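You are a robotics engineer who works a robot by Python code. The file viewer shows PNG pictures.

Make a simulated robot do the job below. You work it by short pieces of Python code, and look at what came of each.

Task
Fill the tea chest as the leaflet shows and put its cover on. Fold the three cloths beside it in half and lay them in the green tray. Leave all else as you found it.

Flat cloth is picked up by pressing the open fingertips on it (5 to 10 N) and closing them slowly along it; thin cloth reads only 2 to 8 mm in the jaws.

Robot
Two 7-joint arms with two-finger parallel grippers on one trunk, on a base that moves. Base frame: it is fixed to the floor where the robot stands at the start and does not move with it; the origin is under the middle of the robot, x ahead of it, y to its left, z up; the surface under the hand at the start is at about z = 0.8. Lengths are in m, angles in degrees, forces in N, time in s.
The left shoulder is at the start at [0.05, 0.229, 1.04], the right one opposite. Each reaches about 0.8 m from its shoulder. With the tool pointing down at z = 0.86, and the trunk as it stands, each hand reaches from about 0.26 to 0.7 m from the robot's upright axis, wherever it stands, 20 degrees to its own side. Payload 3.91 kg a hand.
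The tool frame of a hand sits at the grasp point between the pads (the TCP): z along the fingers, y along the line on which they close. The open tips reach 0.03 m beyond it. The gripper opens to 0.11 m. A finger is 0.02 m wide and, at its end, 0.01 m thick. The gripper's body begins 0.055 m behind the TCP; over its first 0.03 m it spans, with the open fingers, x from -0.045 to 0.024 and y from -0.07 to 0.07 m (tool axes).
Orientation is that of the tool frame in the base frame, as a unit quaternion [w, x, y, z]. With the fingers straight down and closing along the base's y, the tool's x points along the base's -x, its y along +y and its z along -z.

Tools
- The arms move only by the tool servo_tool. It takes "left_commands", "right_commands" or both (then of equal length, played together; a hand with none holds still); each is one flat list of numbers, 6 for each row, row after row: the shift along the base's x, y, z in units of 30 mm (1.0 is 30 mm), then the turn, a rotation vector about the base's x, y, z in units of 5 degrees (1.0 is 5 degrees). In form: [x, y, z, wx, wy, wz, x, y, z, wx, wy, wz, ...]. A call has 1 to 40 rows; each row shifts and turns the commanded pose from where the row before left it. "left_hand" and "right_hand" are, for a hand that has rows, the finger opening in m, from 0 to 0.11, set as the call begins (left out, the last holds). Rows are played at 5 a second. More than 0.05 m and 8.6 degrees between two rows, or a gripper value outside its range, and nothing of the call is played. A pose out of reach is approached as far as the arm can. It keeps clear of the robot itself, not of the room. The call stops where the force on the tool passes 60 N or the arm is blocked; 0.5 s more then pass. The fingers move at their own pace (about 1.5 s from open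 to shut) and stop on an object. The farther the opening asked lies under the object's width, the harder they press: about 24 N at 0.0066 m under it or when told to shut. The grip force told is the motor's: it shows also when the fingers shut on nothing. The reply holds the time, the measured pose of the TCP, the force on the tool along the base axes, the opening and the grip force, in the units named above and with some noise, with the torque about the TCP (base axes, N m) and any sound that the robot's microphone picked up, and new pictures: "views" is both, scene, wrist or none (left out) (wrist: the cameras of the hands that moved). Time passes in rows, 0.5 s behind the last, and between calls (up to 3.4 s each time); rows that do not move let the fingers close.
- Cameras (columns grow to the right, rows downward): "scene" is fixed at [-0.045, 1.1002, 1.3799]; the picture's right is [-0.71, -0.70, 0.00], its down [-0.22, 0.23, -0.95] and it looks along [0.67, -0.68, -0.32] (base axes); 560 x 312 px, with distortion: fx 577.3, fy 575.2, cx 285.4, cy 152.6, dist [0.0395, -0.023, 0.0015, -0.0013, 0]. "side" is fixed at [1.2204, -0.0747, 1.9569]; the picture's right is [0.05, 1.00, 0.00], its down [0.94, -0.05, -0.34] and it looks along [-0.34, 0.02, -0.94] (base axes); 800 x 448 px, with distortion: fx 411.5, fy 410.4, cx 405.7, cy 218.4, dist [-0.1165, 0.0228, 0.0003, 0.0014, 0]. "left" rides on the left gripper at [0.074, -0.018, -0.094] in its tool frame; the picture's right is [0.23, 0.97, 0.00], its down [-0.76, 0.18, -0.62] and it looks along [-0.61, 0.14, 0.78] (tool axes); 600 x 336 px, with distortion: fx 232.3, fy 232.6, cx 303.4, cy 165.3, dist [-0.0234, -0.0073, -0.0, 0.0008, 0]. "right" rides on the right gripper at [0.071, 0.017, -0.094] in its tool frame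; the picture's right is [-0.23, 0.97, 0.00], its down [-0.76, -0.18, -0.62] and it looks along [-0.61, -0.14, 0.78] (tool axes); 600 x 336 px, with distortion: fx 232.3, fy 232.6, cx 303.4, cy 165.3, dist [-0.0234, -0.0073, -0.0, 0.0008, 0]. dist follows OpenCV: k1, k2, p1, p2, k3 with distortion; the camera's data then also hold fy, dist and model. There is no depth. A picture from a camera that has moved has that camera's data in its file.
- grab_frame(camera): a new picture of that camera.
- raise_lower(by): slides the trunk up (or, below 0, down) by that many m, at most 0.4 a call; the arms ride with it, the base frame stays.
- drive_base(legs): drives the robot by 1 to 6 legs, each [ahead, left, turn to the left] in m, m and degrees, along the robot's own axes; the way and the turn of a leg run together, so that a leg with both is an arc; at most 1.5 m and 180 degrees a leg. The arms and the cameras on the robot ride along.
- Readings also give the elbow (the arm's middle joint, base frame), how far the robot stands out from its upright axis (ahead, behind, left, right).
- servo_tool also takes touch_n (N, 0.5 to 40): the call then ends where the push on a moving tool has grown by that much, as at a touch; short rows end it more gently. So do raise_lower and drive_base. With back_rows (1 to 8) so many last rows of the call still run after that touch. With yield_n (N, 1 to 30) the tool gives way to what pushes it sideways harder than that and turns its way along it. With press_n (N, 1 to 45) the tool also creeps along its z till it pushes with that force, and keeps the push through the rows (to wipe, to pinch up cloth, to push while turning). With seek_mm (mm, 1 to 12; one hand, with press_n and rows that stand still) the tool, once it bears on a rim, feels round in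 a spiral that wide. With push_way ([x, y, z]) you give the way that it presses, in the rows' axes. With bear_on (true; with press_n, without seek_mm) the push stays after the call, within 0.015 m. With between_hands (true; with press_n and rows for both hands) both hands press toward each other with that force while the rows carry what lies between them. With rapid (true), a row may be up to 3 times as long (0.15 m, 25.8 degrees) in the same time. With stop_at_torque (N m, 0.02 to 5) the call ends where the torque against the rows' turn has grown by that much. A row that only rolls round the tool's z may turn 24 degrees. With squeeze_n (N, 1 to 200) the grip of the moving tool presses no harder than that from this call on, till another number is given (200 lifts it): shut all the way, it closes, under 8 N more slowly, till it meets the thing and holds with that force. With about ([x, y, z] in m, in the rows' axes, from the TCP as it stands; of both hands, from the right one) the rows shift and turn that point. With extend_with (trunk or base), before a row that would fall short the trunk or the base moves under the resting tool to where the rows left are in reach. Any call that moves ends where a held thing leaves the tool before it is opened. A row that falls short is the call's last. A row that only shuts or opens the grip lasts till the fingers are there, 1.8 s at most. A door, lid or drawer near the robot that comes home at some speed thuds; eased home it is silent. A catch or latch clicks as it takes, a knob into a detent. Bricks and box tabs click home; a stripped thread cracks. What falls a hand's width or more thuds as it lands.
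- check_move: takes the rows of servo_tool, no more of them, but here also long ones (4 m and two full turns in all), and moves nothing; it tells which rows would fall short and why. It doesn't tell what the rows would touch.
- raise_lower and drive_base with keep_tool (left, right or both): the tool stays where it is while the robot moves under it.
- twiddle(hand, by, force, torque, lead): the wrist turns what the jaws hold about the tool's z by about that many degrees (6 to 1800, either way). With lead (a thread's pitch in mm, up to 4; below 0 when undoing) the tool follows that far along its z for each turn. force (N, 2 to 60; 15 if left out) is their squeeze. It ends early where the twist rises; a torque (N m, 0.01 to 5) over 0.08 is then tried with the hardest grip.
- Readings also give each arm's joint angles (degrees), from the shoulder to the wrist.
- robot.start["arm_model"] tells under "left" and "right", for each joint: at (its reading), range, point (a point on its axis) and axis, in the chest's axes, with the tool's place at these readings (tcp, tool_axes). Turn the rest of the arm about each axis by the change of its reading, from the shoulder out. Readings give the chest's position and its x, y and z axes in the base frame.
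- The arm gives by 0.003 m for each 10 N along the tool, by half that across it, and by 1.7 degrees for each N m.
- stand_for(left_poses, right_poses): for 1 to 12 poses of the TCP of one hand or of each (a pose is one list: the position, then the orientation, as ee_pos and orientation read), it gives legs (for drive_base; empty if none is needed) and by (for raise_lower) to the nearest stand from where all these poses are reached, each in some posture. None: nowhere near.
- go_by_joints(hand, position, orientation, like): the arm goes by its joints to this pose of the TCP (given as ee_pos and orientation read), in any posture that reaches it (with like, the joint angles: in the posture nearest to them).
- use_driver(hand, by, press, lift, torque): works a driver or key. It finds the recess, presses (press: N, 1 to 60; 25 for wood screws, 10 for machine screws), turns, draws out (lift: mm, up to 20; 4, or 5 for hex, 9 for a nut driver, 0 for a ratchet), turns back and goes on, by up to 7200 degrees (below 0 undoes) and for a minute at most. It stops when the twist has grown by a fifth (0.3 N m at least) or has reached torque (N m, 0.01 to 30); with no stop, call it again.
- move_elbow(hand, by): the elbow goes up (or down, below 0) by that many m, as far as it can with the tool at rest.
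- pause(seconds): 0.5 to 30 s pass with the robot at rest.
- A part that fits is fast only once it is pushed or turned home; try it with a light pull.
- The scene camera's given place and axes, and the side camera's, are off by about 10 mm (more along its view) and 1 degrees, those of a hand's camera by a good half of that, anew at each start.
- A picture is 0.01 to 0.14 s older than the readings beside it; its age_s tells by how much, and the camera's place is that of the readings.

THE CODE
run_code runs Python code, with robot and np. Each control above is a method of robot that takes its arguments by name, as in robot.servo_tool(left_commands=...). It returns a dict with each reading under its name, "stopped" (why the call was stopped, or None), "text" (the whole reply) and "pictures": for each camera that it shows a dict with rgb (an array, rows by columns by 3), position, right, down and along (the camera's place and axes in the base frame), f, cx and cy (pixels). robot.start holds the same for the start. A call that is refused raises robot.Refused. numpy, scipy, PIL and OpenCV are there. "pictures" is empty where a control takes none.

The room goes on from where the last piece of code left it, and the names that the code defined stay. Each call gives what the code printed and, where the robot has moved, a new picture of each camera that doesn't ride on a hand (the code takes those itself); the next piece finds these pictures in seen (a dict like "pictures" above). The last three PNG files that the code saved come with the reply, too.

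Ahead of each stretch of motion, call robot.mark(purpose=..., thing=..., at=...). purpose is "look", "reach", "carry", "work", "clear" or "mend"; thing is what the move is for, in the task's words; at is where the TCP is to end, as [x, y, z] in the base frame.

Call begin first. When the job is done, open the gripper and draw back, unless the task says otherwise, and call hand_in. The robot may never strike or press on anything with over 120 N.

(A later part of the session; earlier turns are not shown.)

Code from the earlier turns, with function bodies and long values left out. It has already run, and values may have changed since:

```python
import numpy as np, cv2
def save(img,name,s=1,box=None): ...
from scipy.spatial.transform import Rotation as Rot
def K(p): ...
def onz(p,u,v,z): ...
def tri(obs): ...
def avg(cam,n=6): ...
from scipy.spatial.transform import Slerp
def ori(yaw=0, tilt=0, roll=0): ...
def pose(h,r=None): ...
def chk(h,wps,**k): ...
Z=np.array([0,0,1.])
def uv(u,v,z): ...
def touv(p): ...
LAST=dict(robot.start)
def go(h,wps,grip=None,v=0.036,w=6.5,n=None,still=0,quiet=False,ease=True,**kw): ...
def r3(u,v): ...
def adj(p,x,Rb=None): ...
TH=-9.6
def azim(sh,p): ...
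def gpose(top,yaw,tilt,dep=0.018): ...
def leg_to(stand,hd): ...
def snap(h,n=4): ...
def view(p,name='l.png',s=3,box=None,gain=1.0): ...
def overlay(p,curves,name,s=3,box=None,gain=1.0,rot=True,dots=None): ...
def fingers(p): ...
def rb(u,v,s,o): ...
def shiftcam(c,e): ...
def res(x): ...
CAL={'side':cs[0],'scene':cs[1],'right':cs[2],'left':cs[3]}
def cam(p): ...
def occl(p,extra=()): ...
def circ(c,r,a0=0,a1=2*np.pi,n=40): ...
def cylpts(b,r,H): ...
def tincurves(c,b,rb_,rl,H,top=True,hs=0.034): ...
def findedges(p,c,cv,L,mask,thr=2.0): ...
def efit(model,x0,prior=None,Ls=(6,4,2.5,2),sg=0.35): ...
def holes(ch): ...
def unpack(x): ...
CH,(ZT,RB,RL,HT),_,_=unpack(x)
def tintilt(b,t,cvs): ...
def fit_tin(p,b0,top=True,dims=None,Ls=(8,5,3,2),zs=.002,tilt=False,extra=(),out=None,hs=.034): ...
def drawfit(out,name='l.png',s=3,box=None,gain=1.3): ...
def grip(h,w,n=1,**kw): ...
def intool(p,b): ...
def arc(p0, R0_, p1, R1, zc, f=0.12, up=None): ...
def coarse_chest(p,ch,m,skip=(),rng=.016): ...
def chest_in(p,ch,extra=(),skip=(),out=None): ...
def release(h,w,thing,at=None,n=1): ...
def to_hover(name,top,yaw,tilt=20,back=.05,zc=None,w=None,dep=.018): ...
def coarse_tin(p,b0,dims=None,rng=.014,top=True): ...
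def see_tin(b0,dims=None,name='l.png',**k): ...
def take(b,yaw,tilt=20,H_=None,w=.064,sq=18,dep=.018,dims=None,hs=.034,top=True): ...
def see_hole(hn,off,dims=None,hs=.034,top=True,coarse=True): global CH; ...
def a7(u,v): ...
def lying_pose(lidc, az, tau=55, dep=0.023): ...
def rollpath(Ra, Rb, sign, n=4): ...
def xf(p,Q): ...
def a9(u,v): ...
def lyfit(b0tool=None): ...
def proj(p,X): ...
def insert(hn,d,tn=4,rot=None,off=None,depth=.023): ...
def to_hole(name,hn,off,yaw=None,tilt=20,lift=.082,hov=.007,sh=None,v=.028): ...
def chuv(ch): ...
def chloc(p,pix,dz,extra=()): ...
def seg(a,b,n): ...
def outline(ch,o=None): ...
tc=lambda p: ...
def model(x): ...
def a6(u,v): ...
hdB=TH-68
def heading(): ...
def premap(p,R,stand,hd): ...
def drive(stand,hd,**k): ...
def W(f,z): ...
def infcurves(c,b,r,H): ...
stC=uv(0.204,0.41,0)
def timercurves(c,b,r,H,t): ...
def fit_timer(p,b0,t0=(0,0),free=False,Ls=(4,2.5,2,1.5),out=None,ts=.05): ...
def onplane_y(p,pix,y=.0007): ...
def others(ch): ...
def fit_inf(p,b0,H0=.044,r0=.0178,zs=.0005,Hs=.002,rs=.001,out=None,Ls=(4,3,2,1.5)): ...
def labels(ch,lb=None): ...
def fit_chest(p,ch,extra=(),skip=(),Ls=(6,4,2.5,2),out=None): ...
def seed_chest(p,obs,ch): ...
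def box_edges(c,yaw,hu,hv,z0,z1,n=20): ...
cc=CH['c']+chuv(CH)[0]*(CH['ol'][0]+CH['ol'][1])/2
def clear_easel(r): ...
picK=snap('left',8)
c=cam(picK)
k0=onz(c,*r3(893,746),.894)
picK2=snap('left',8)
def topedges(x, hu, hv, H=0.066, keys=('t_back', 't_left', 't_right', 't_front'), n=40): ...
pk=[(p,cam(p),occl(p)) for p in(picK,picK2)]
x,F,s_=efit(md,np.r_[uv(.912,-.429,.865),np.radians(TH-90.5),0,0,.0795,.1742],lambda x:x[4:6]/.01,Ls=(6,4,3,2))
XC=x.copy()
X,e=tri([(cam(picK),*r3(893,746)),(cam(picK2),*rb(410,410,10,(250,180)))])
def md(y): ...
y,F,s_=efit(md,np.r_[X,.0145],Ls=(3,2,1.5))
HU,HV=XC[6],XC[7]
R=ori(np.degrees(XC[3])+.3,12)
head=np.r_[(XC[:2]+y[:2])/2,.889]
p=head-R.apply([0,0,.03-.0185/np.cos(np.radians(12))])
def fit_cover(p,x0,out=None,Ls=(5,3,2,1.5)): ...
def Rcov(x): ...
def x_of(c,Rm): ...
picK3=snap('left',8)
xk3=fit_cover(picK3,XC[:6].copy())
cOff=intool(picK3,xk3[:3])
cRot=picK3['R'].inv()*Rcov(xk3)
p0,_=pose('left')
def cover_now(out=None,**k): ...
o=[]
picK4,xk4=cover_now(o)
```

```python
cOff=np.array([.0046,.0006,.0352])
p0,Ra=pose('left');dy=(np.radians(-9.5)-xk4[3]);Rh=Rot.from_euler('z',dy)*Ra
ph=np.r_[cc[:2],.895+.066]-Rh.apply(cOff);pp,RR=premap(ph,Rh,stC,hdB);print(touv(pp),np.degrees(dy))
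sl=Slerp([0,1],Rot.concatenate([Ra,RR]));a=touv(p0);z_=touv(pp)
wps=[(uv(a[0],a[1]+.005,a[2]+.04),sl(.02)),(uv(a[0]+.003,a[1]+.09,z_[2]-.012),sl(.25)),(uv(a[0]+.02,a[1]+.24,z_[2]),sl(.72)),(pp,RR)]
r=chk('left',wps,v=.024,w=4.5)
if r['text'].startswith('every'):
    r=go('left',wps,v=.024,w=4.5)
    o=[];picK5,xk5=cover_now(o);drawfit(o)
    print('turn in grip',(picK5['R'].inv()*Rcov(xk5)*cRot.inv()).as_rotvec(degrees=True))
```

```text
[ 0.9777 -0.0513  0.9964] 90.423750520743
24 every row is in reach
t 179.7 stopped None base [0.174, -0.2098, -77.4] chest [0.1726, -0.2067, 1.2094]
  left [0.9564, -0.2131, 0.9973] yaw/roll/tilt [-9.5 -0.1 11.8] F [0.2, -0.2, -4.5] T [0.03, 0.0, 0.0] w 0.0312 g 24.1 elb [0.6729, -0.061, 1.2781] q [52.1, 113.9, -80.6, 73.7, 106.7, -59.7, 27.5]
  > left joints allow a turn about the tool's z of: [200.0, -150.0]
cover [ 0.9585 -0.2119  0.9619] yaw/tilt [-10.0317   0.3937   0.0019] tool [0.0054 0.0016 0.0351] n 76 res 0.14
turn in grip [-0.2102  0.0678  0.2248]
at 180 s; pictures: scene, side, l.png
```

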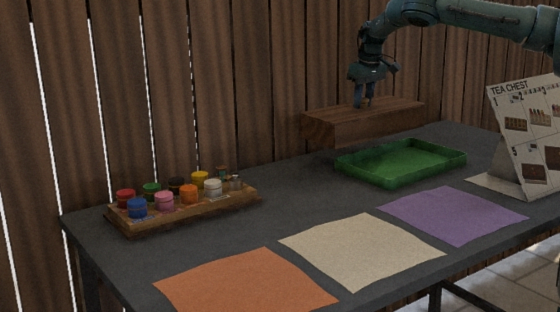

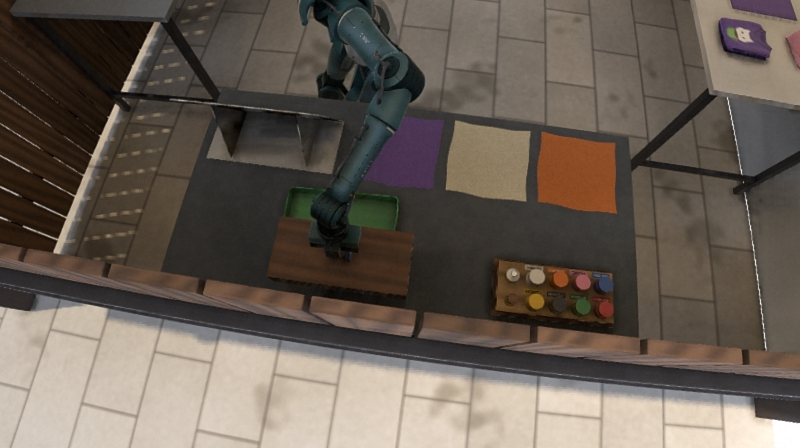

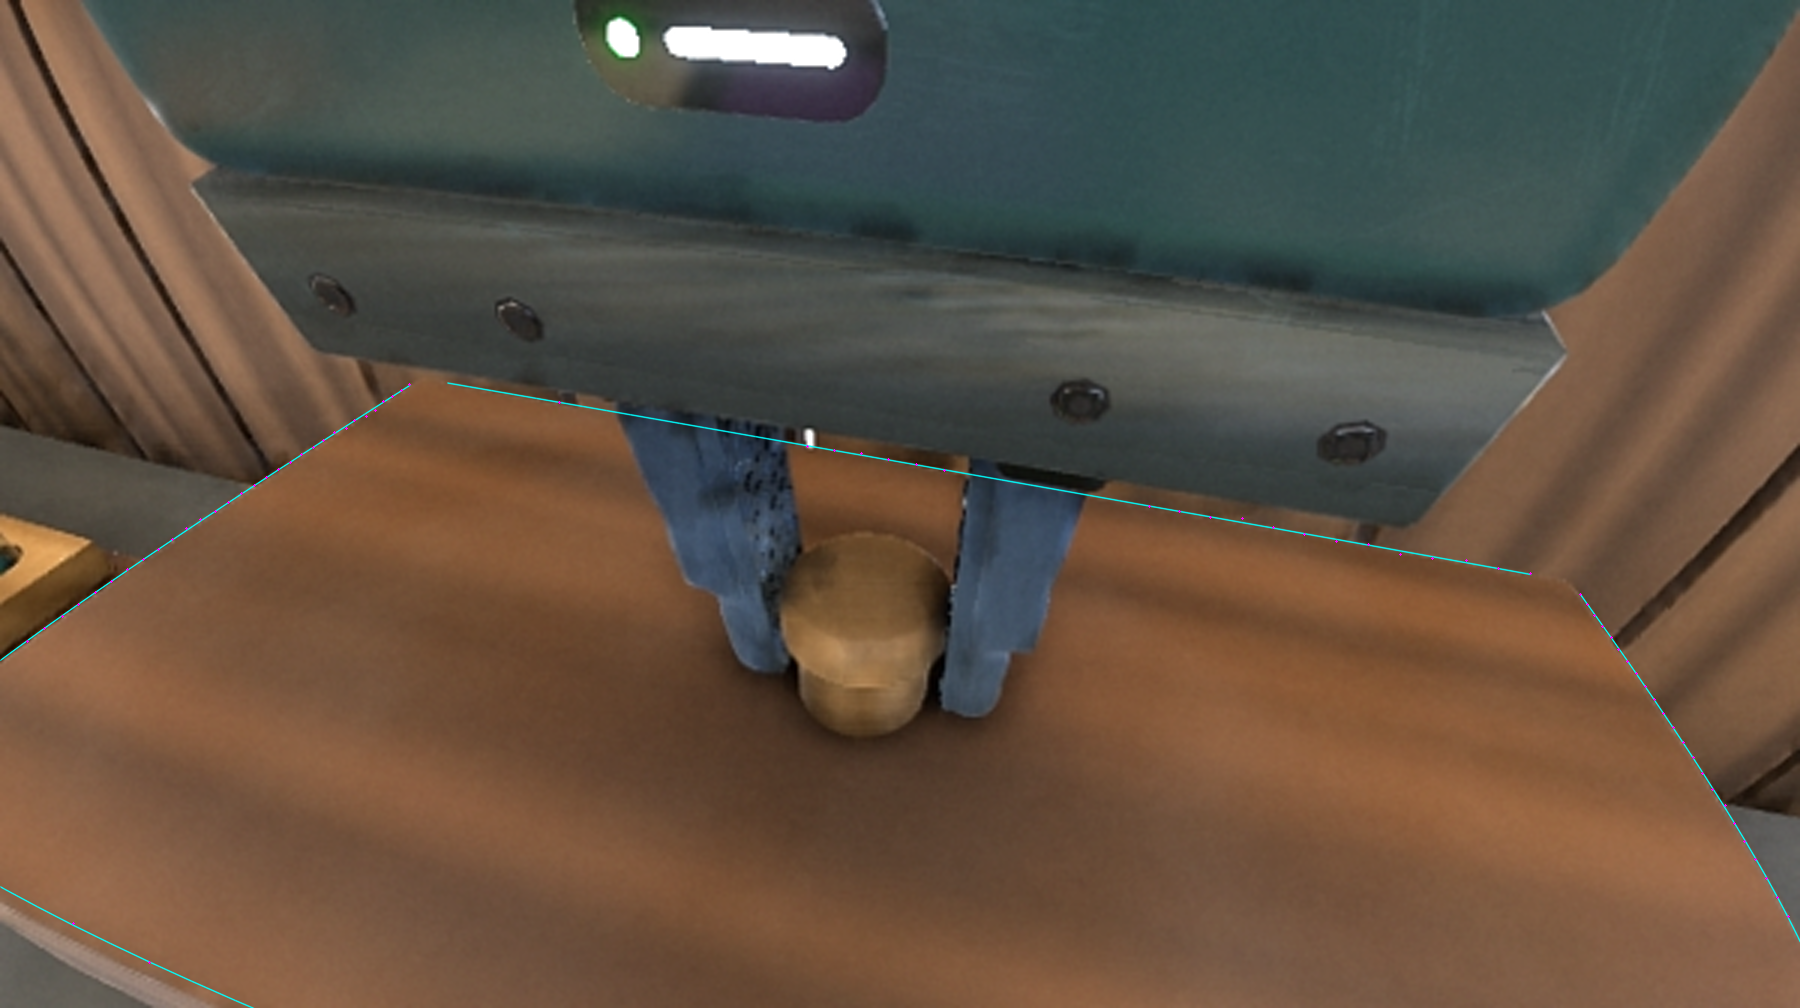

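```python
S1=avg('side',20);C1=avg('scene',20)
r=drive(stC,hdB)
o=[];picK6,xk6=cover_now(o);drawfit(o)
S2=avg('side',20);C2=avg('scene',20)
save(np.clip(C2['rgb']*1.9,0,255).astype(np.uint8),'s.png',8,(80,110,290,250))
save(np.clip(S2['rgb']*1.9,0,255).astype(np.uint8),'a.png',9,(470,225,650,340))
```

```text
leg [-0.542  0.22  -0.233]
t 183.1 stopped None base [0.2702, 0.3713, -77.7] chest [0.2709, 0.3693, 1.2095]
  left [1.0543, 0.3537, 0.9975] yaw/roll/tilt [-10.1   0.1  11.6] F [0.0, -0.2, -4.6] T [0.04, 0.0, 0.01] w 0.0312 g 23.9 elb [0.7729, 0.5101, 1.2779] q [52.0, 113.9, -80.6, 73.8, 106.5, -59.7, 27.6]
  right [-0.0561, -0.0736, 1.2304] yaw/roll/tilt [-86.5   0.1  36.9] F [-0.4, -0.3, 0.2] T [0.05, -0.05, 0.03] w 0.11 g 0.0 elb [-0.2471, 0.2091, 1.2139] q [118.2, 93.4, -78.1, 125.7, -91.8, 95.2, -141.0]
stand [0.2055 0.4093 1.2095] -68.40127933885137
cover [1.0572 0.353  0.962 ] yaw/tilt [-10.5071   0.8208   0.1131] tool [ 0.0043 -0.0003  0.0354] n 77 res 0.28
at 183 s; pictures: scene, side, l.png, s.png, a.png
```

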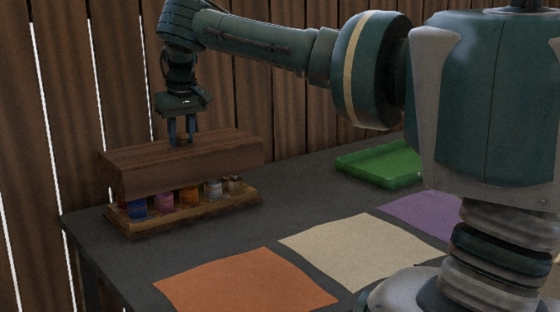

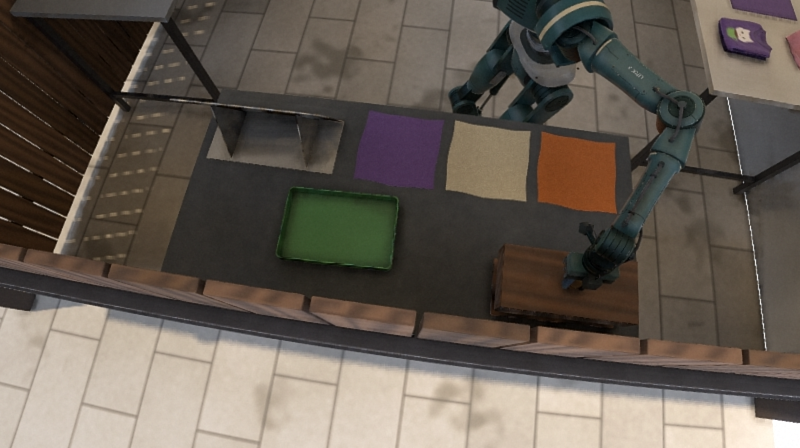

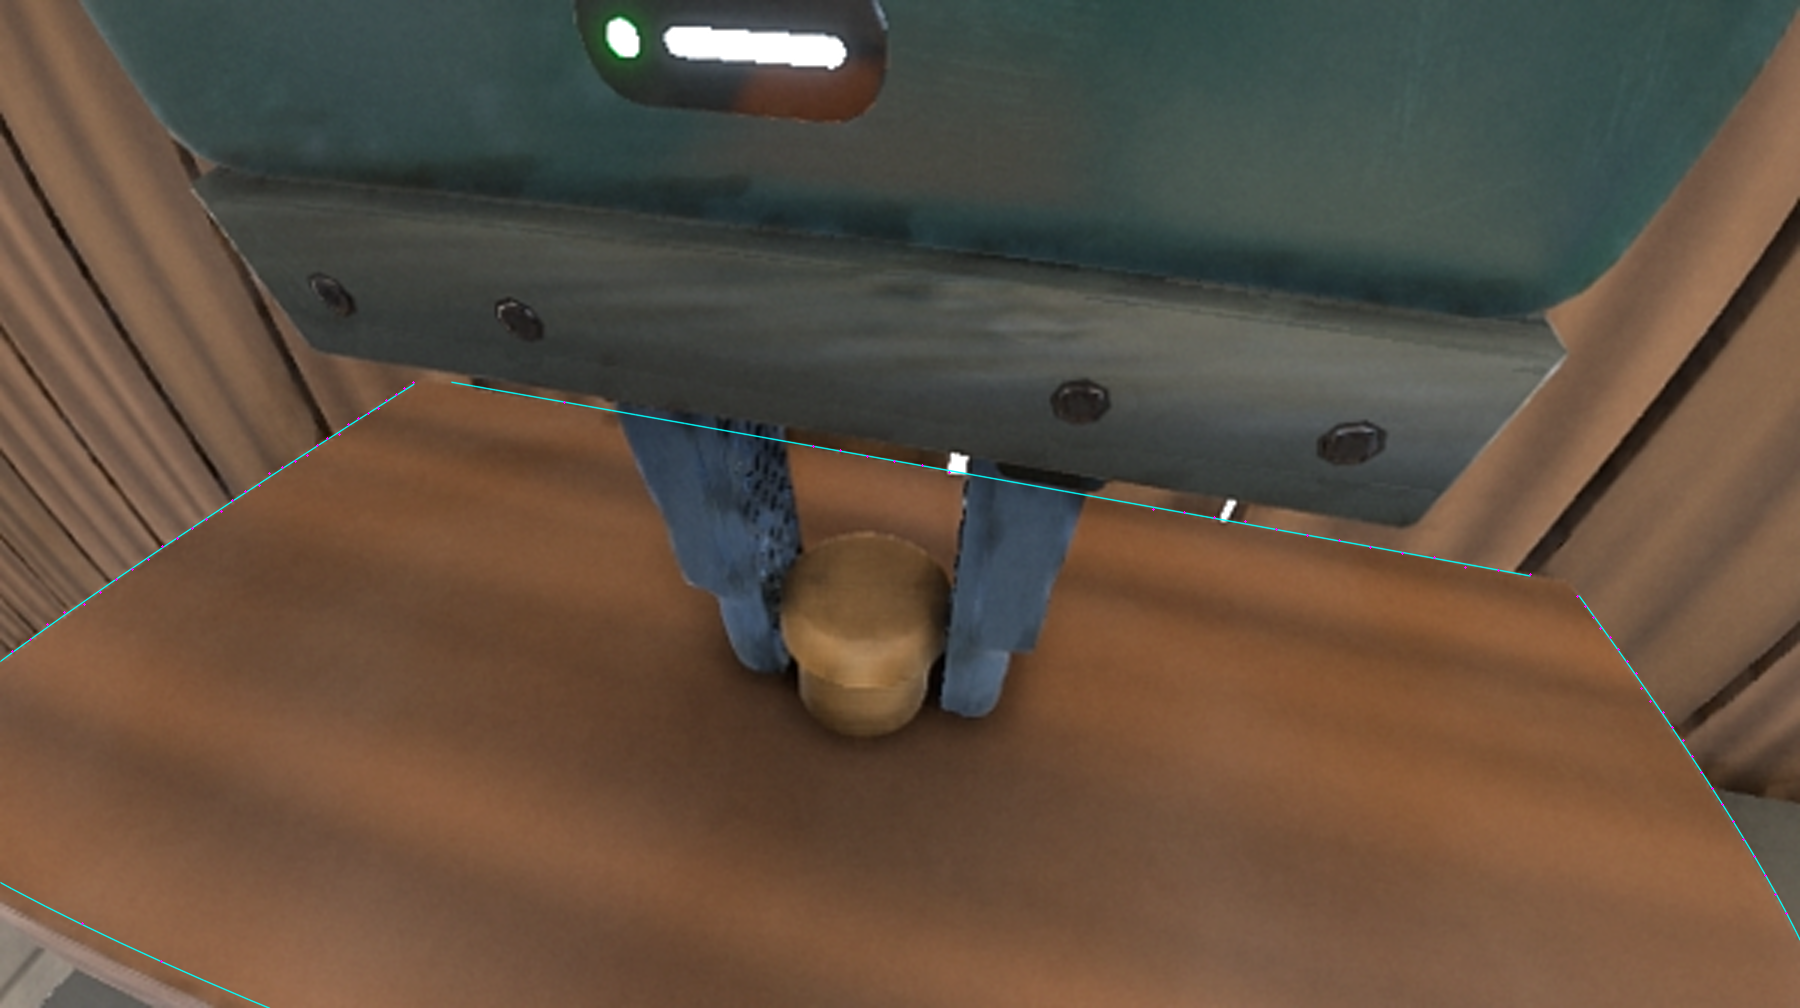

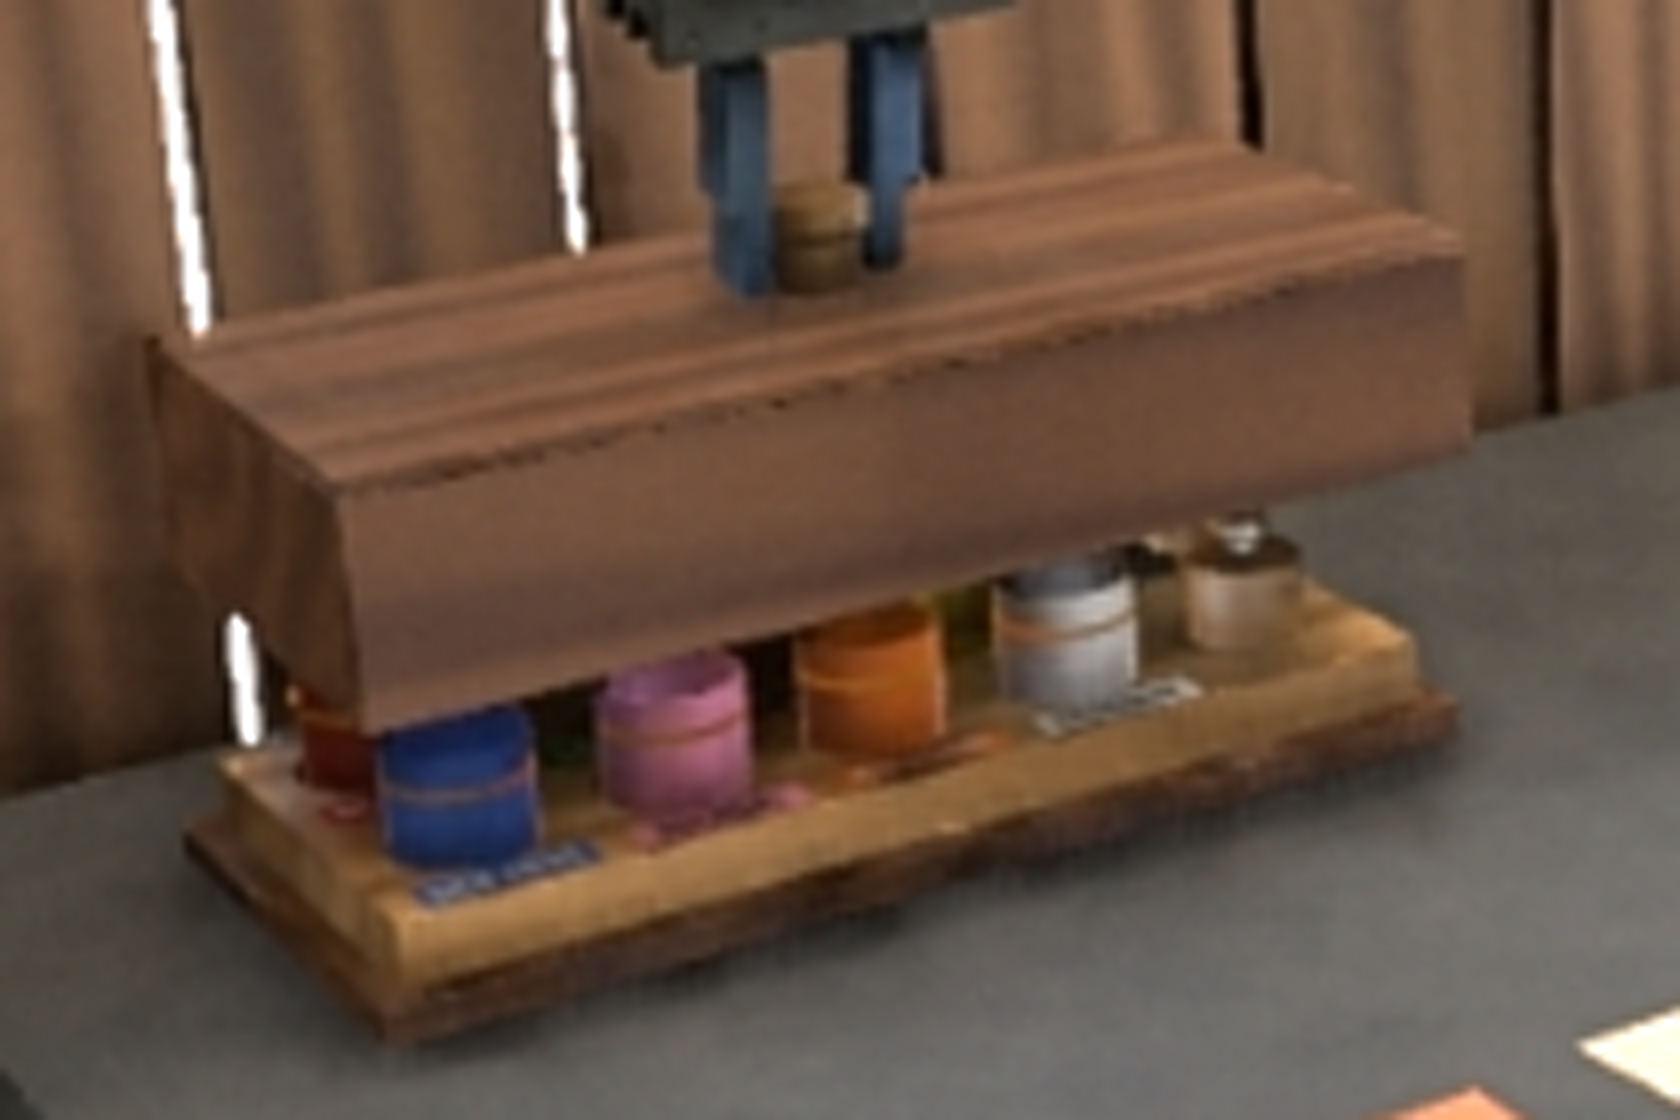

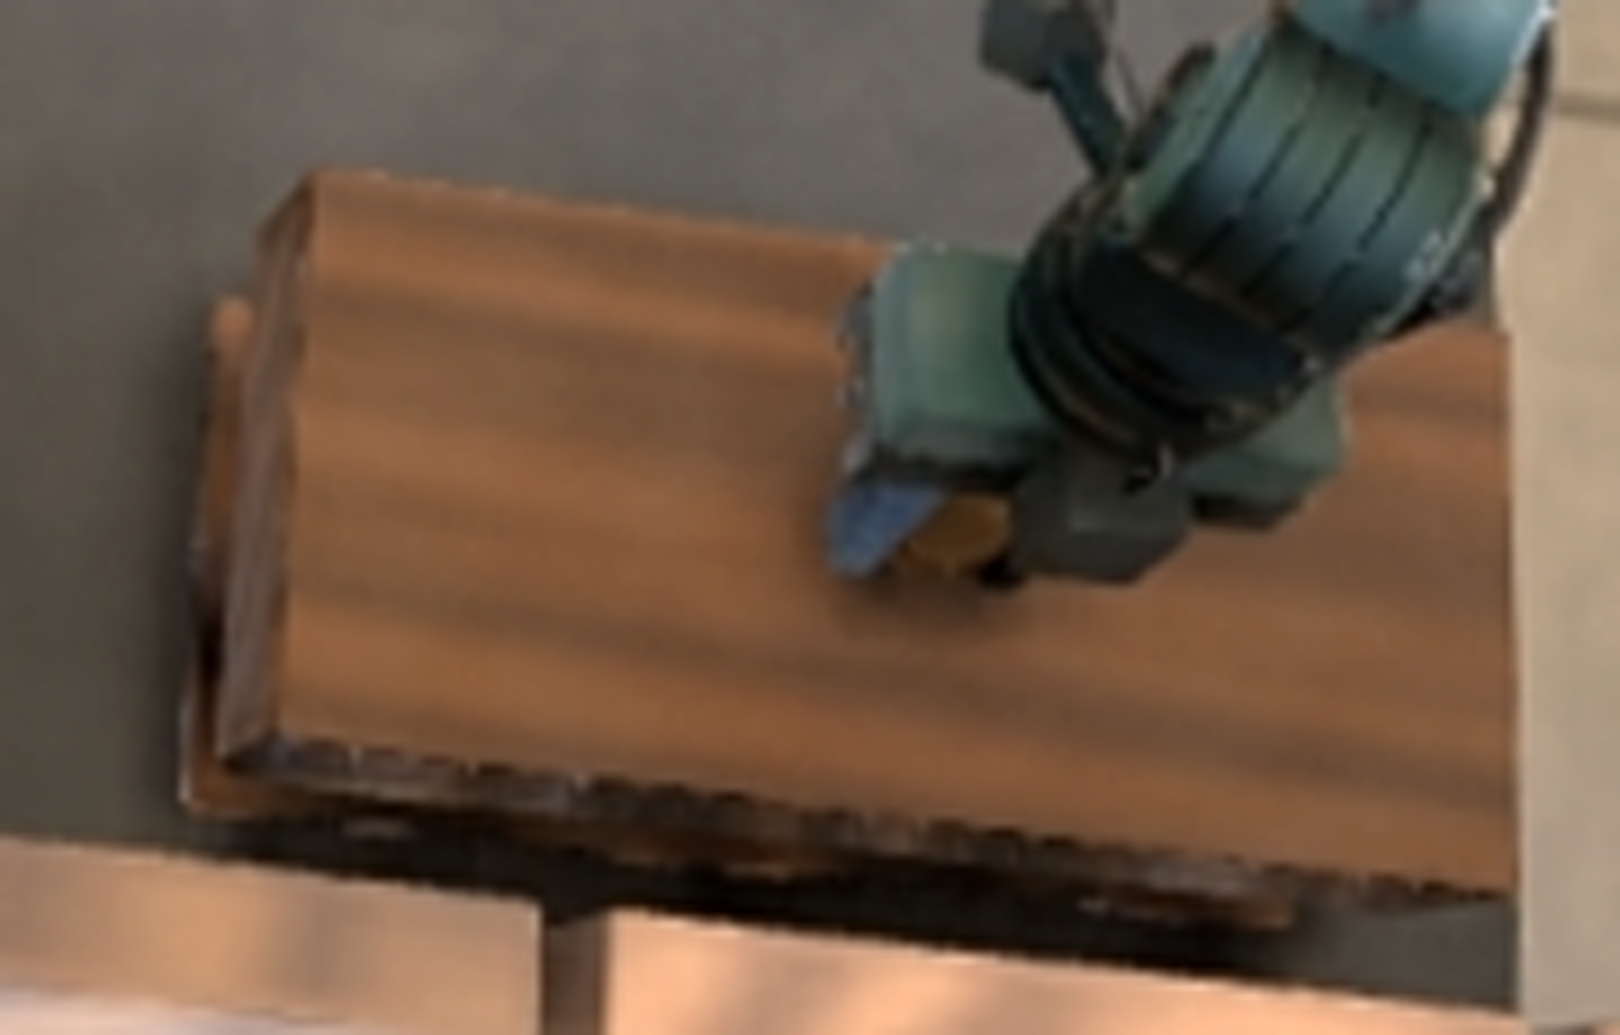

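```python
print(pose('left'))
S3=avg('side',4); C3=avg('scene',4)
save(S3['rgb'],'s3.png',2); save(C3['rgb'],'c3.png',2)
```

```text
(array([1.0543, 0.3537, 0.9975]), Rotation.from_matrix(array([[-0.9641,  0.176 ,  0.1988],
                            [ 0.1728,  0.9844, -0.0336],
                            [-0.2016,  0.0019, -0.9795]])))
at 183 s; pictures: s3.png, c3.png
```

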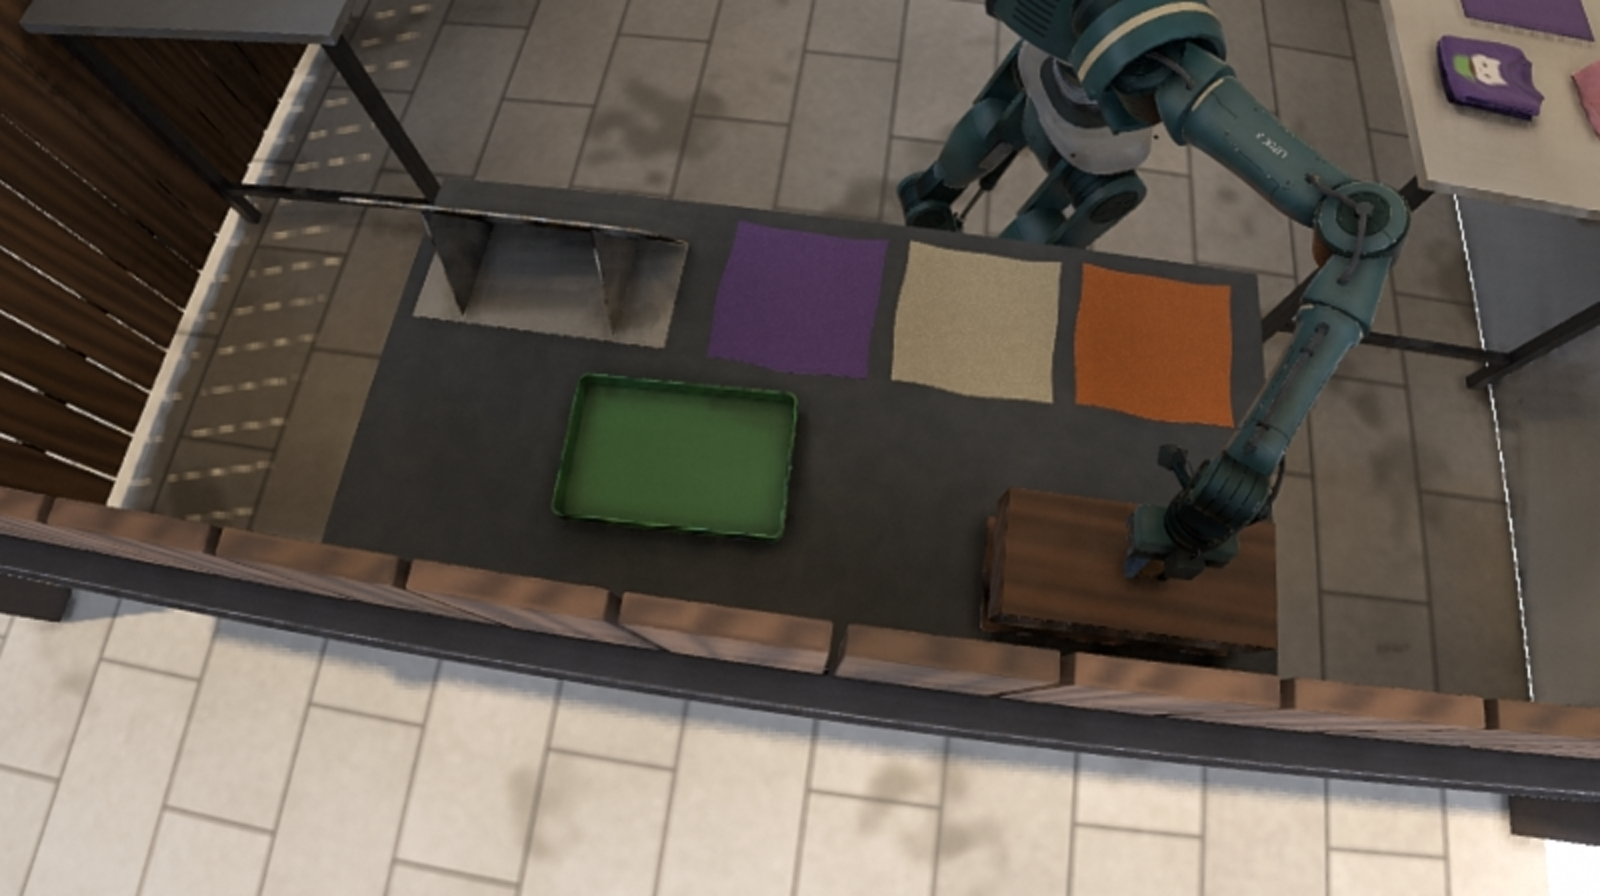

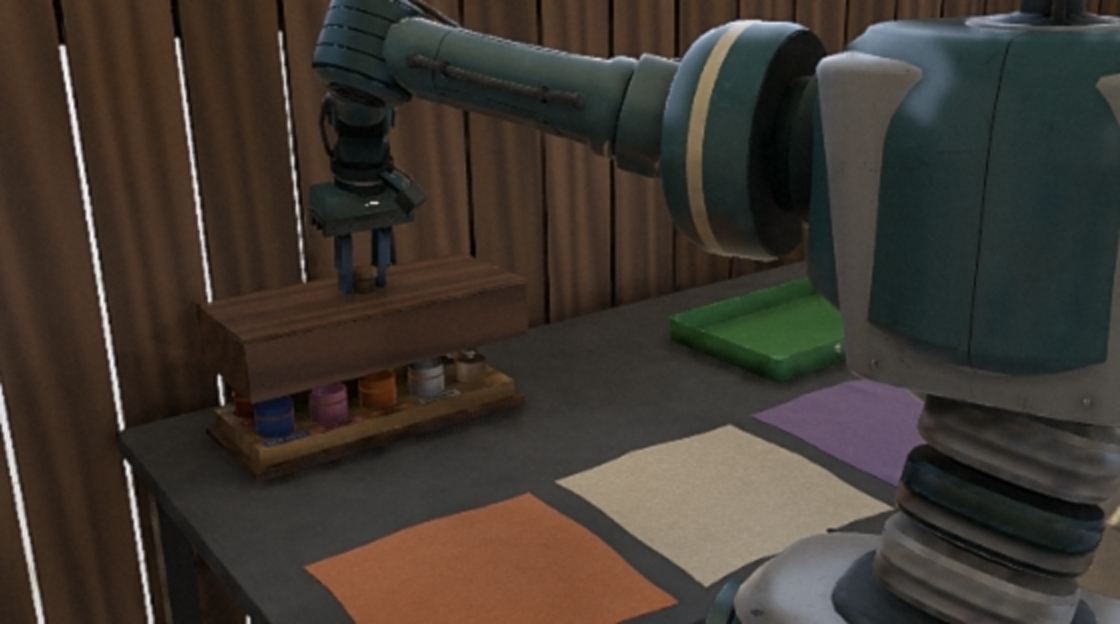

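```python
p0,R0=pose('left')
R1=Rot.from_euler('z',0.85,degrees=True)*R0
robot.mark(purpose='carry',thing='cover of the tea chest',at=[1.0523,0.3607,0.914])
r=go('left',[([1.0526,0.3597,0.984],R1),([1.0523,0.3607,0.965],R1),([1.0523,0.3607,0.9415],R1)],v=0.008,touch_n=4)
o=[];p,x=cover_now(out=o)
S4=avg('side',8); C4=avg('scene',8)
save(S4['rgb'],'s4.png',6,(470,220,660,350)); save(C4['rgb'],'c4.png',7,(90,120,280,250))
```

```text
t 186.1 stopped None base [0.2703, 0.3717, -77.7] chest [0.2714, 0.3698, 1.2095]
  left [1.0528, 0.3608, 0.9407] yaw/roll/tilt [ 0.8 -0.1  0.1] F [0.1, -0.2, -4.5] T [0.04, 0.01, 0.0] w 0.0312 g 24.4 elb [0.7809, 0.5, 1.2641] q [52.6, 110.4, -90.0, 72.6, 109.0, -50.7, 27.7]
  > left joints allow a turn about the tool's z of: [200.0, -150.0]
cover [1.0551 0.362  0.9054] yaw/tilt [-10.0942   0.3233   0.1194] tool [0.0052 0.0015 0.035 ] n 77 res 0.21
at 186 s; pictures: scene, side, s4.png, c4.png
```

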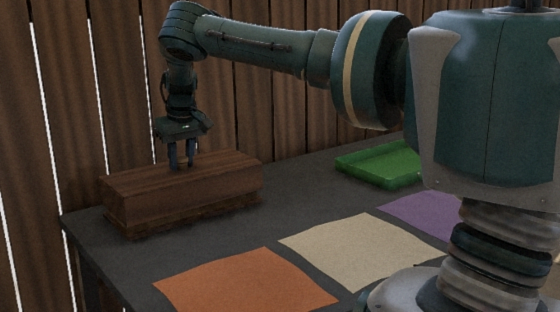

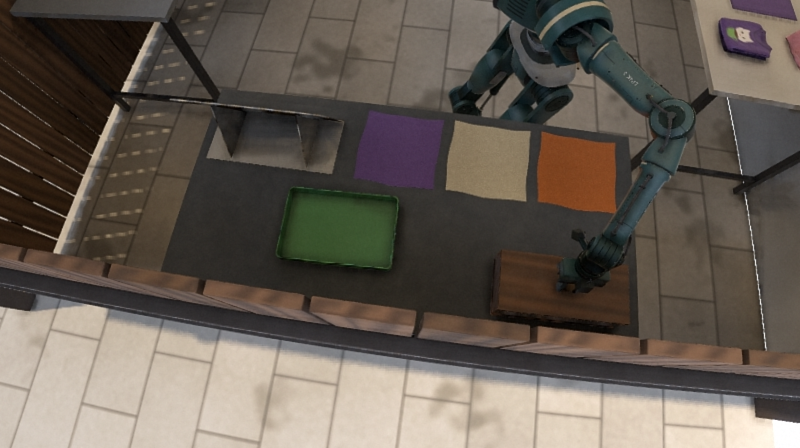

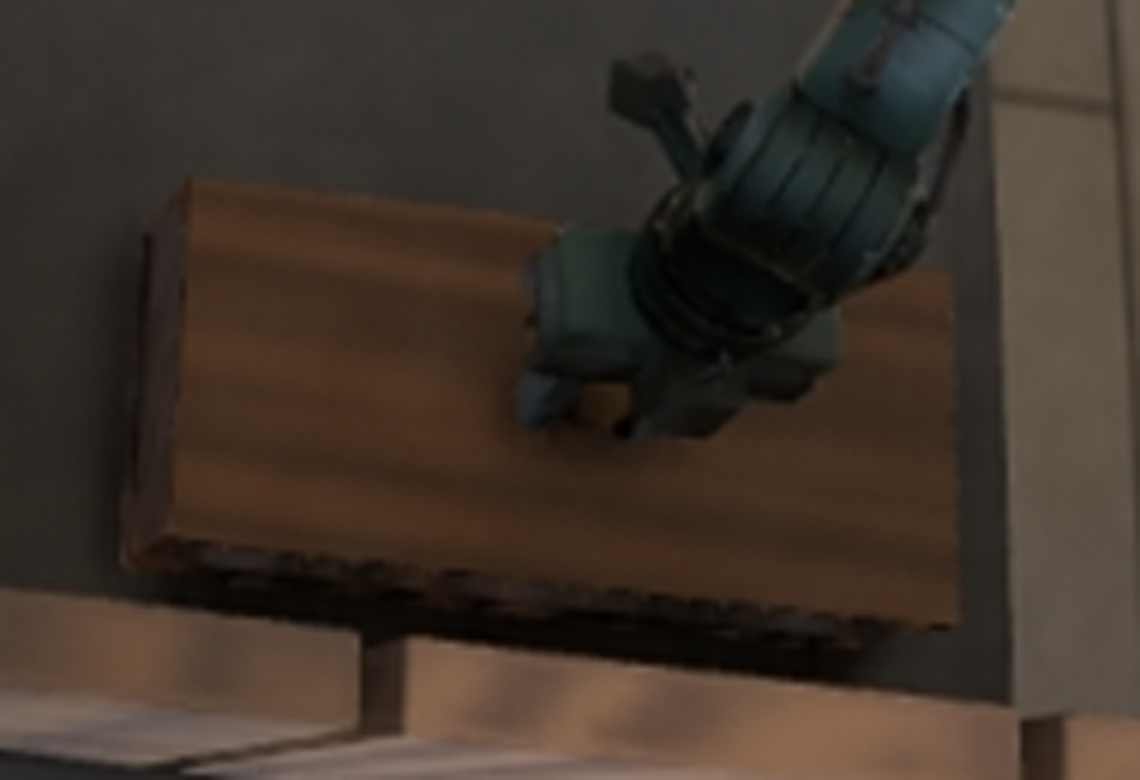

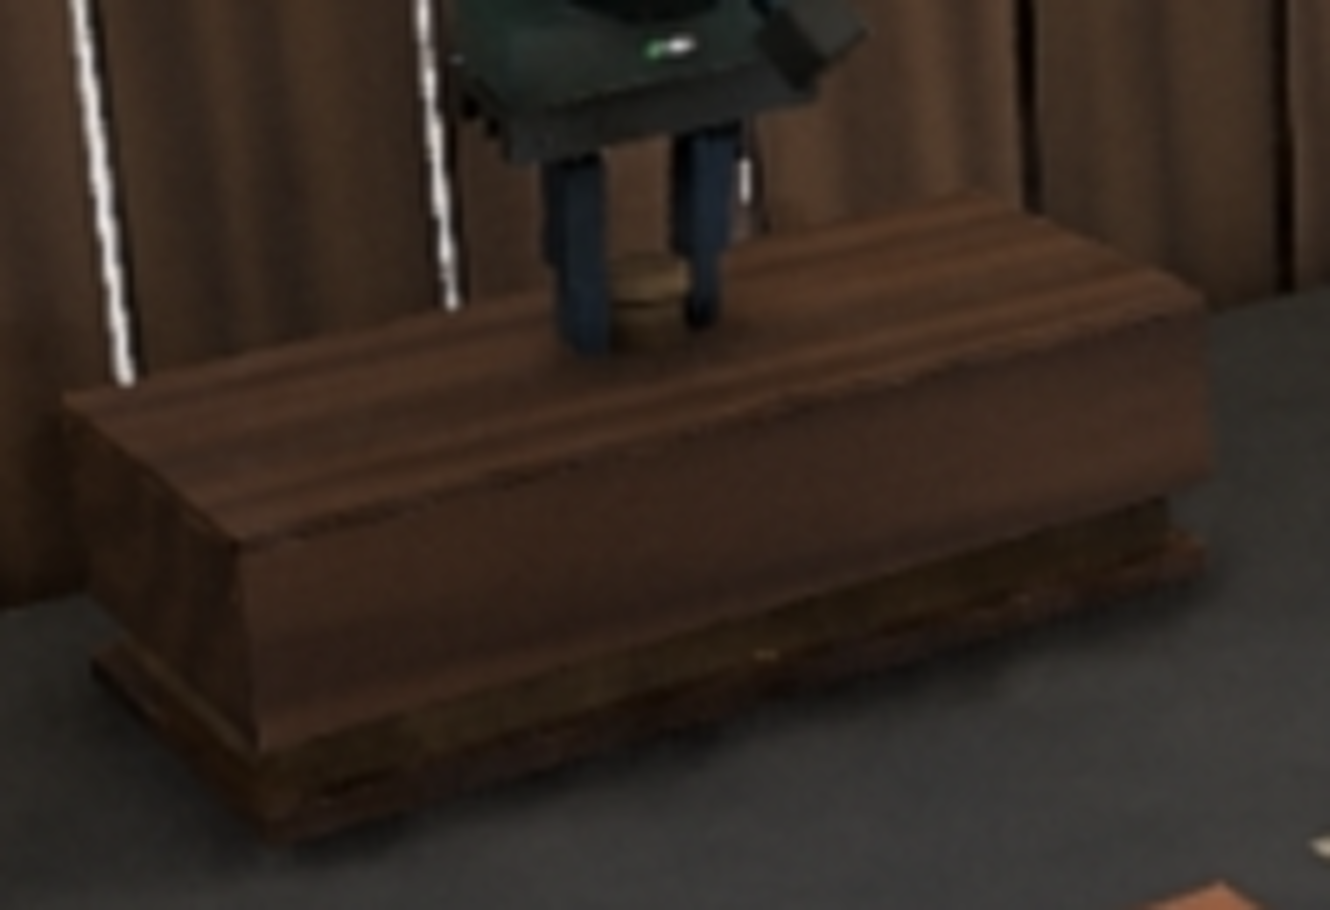

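```python
cs=adj(C4,CAL['scene']); sd=adj(S4,CAL['side'])
yw=np.radians(-9.5)
Ec=box_edges([1.0551,0.362,0],np.radians(-9.8),HU,HV,0.9054-.066-.003,0.9054-.003)
Eb=box_edges([1.055,0.360,0],yw,HU,HV,ZT+.005,ZT+.012)
Ei=box_edges([1.055,0.360,0],yw,.1395/2,.3275/2,ZT+.012,ZT+.034)
cv=[Ec[k] for k in('t_front','t_left','t_back','t_right','b_front','b_left','v_fl','v_fr','v_bl')]+[Eb[k] for k in ('t_front','t_left')]+[Ei[k] for k in('v_fl','v_fr','v_bl')]
overlay(cs,cv,'a.png',7,(90,130,280,250),gain=2.2,rot=False)
save(np.clip(C4['rgb']*2.6,0,255).astype(np.uint8),'b.png',7,(90,130,280,250))
save(np.clip(C1['rgb']*2.6,0,255).astype(np.uint8),'c.png',7,(90,130,280,250))
```

```text
at 186 s; pictures: a.png, b.png, c.png
```

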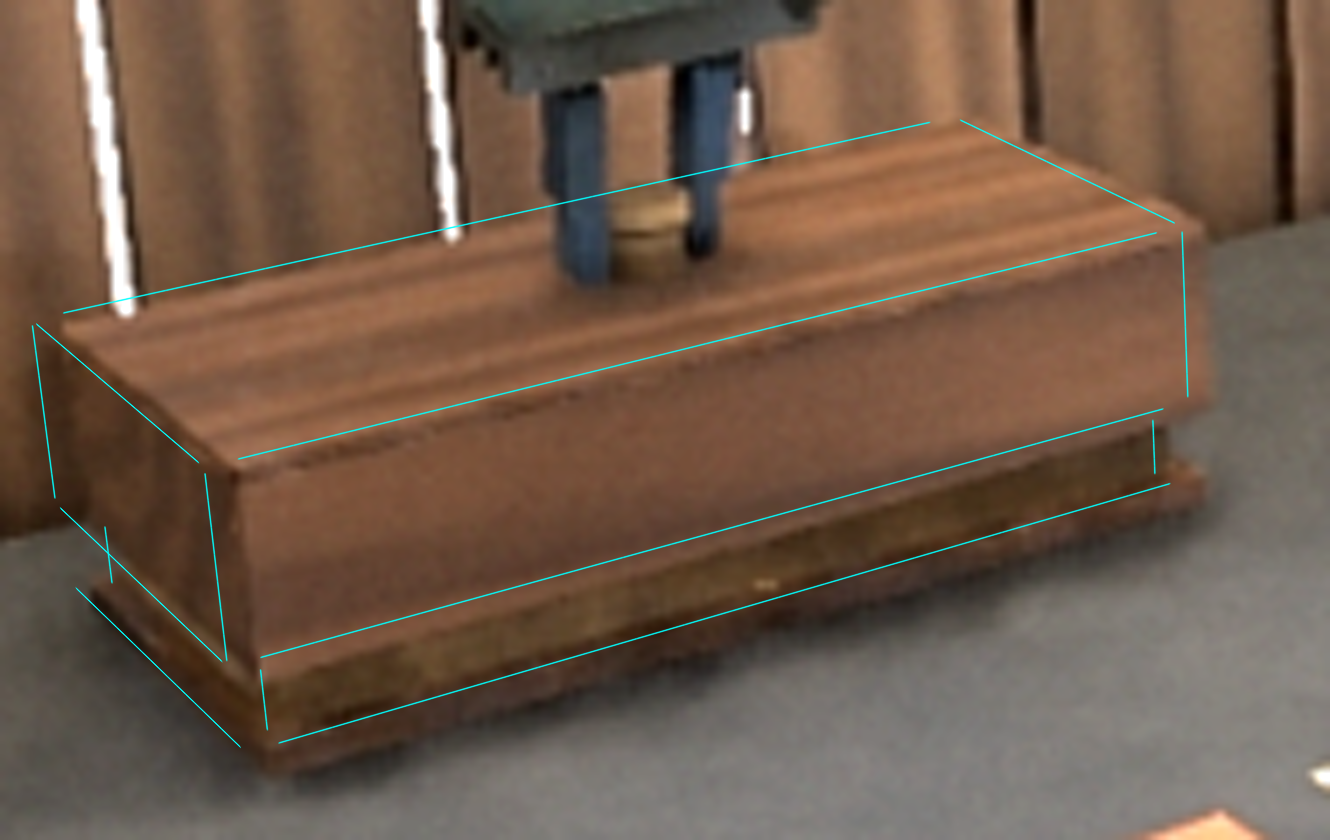

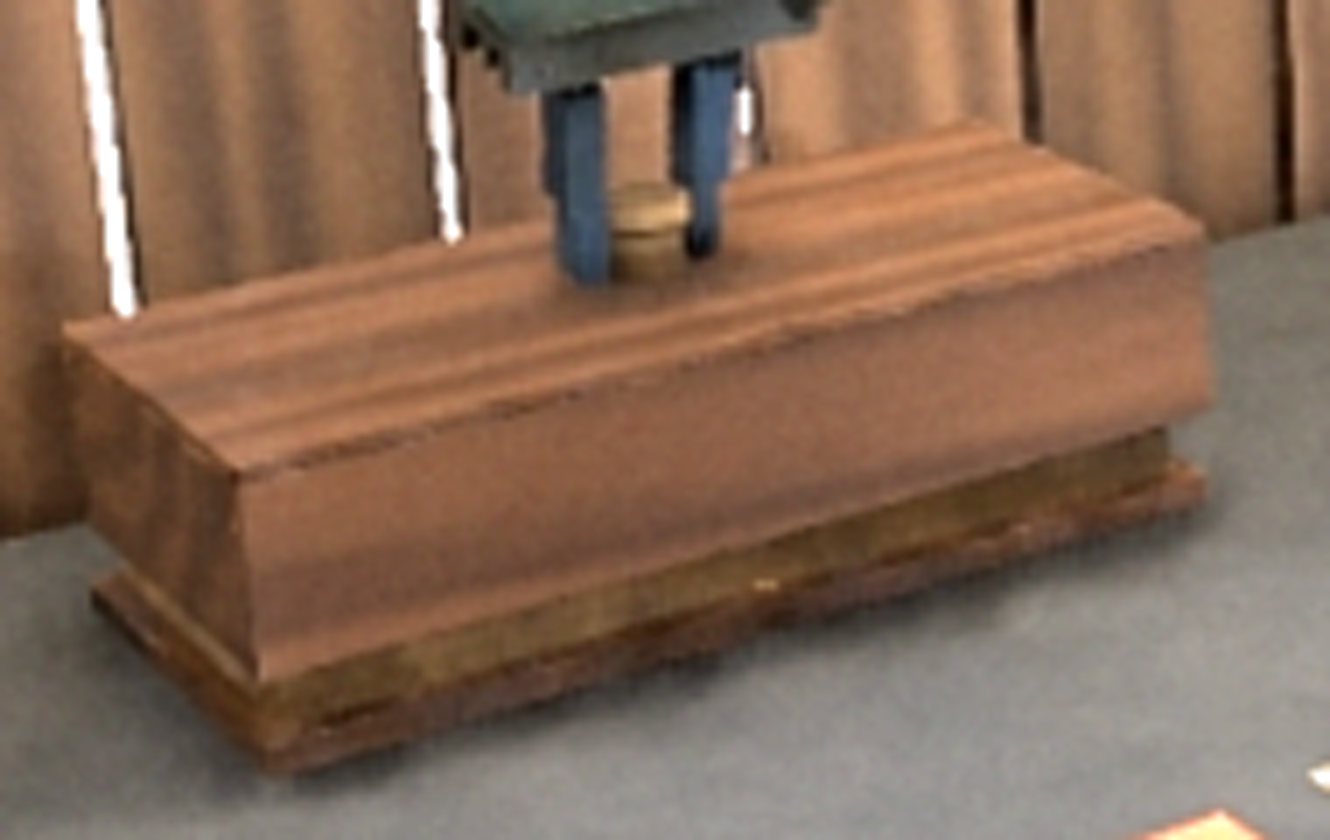

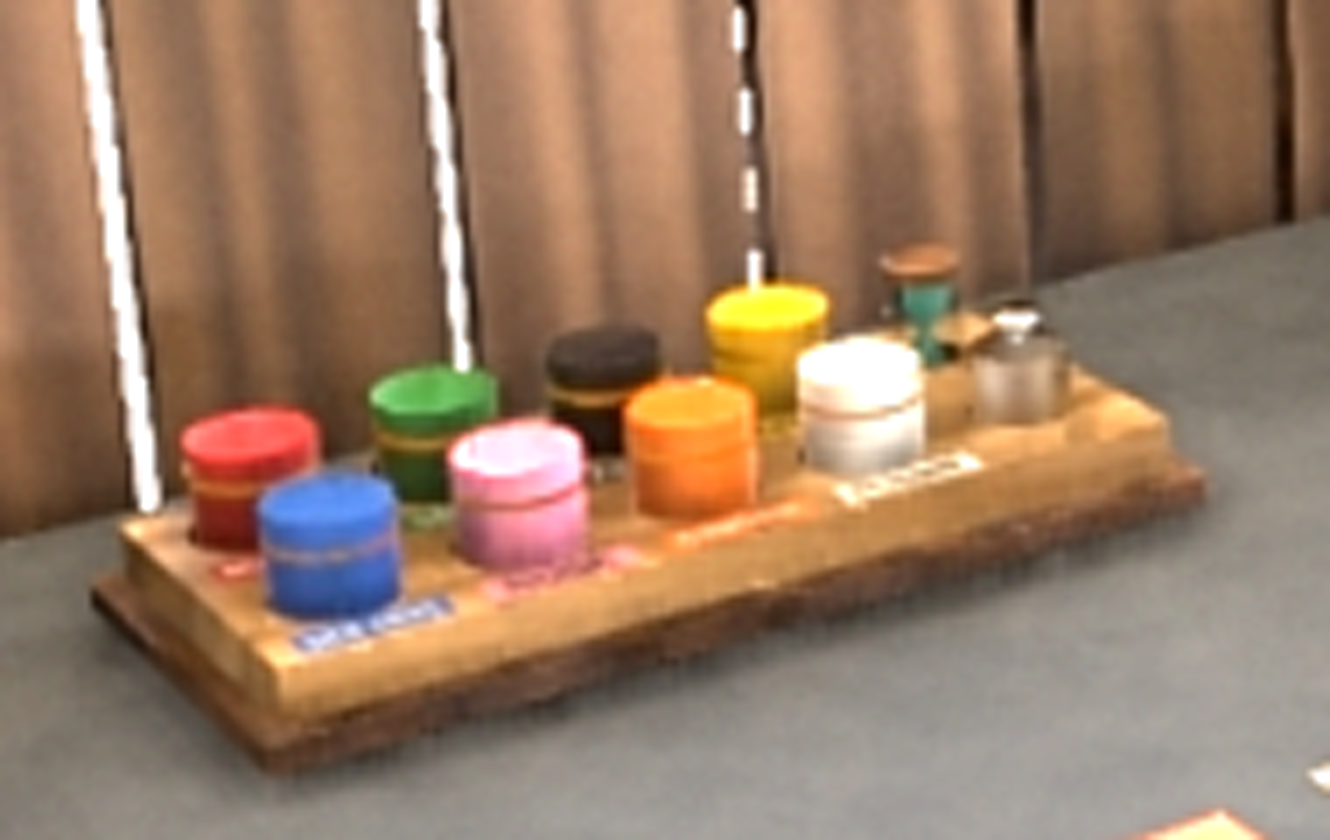

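```python
Ec=box_edges([1.0551,0.362,0],np.radians(-9.8),HU,HV,0.9054-.066-.003,0.9054-.003)
cv=[Ec[k] for k in('t_front','t_left','t_back','t_right','b_right','b_back','v_br','v_fr')]+[Eb[k] for k in ('t_right','t_back')]
overlay(sd,cv,'a.png',7,(480,235,650,340),gain=2.2,rot=False)
sd1=adj(S1,CAL['side'])
overlay(sd1,[Eb[k] for k in ('t_right','t_back','t_left','t_front')]+[Ei[k] for k in ('t_right','t_back','t_left','t_front')],'b.png',7,(480,235,650,340),gain=2.2,rot=False)
save(np.clip(S1['rgb']*2.4,0,255).astype(np.uint8),'c.png',7,(480,235,650,340))
```

```text
at 186 s; pictures: a.png, b.png, c.png
```

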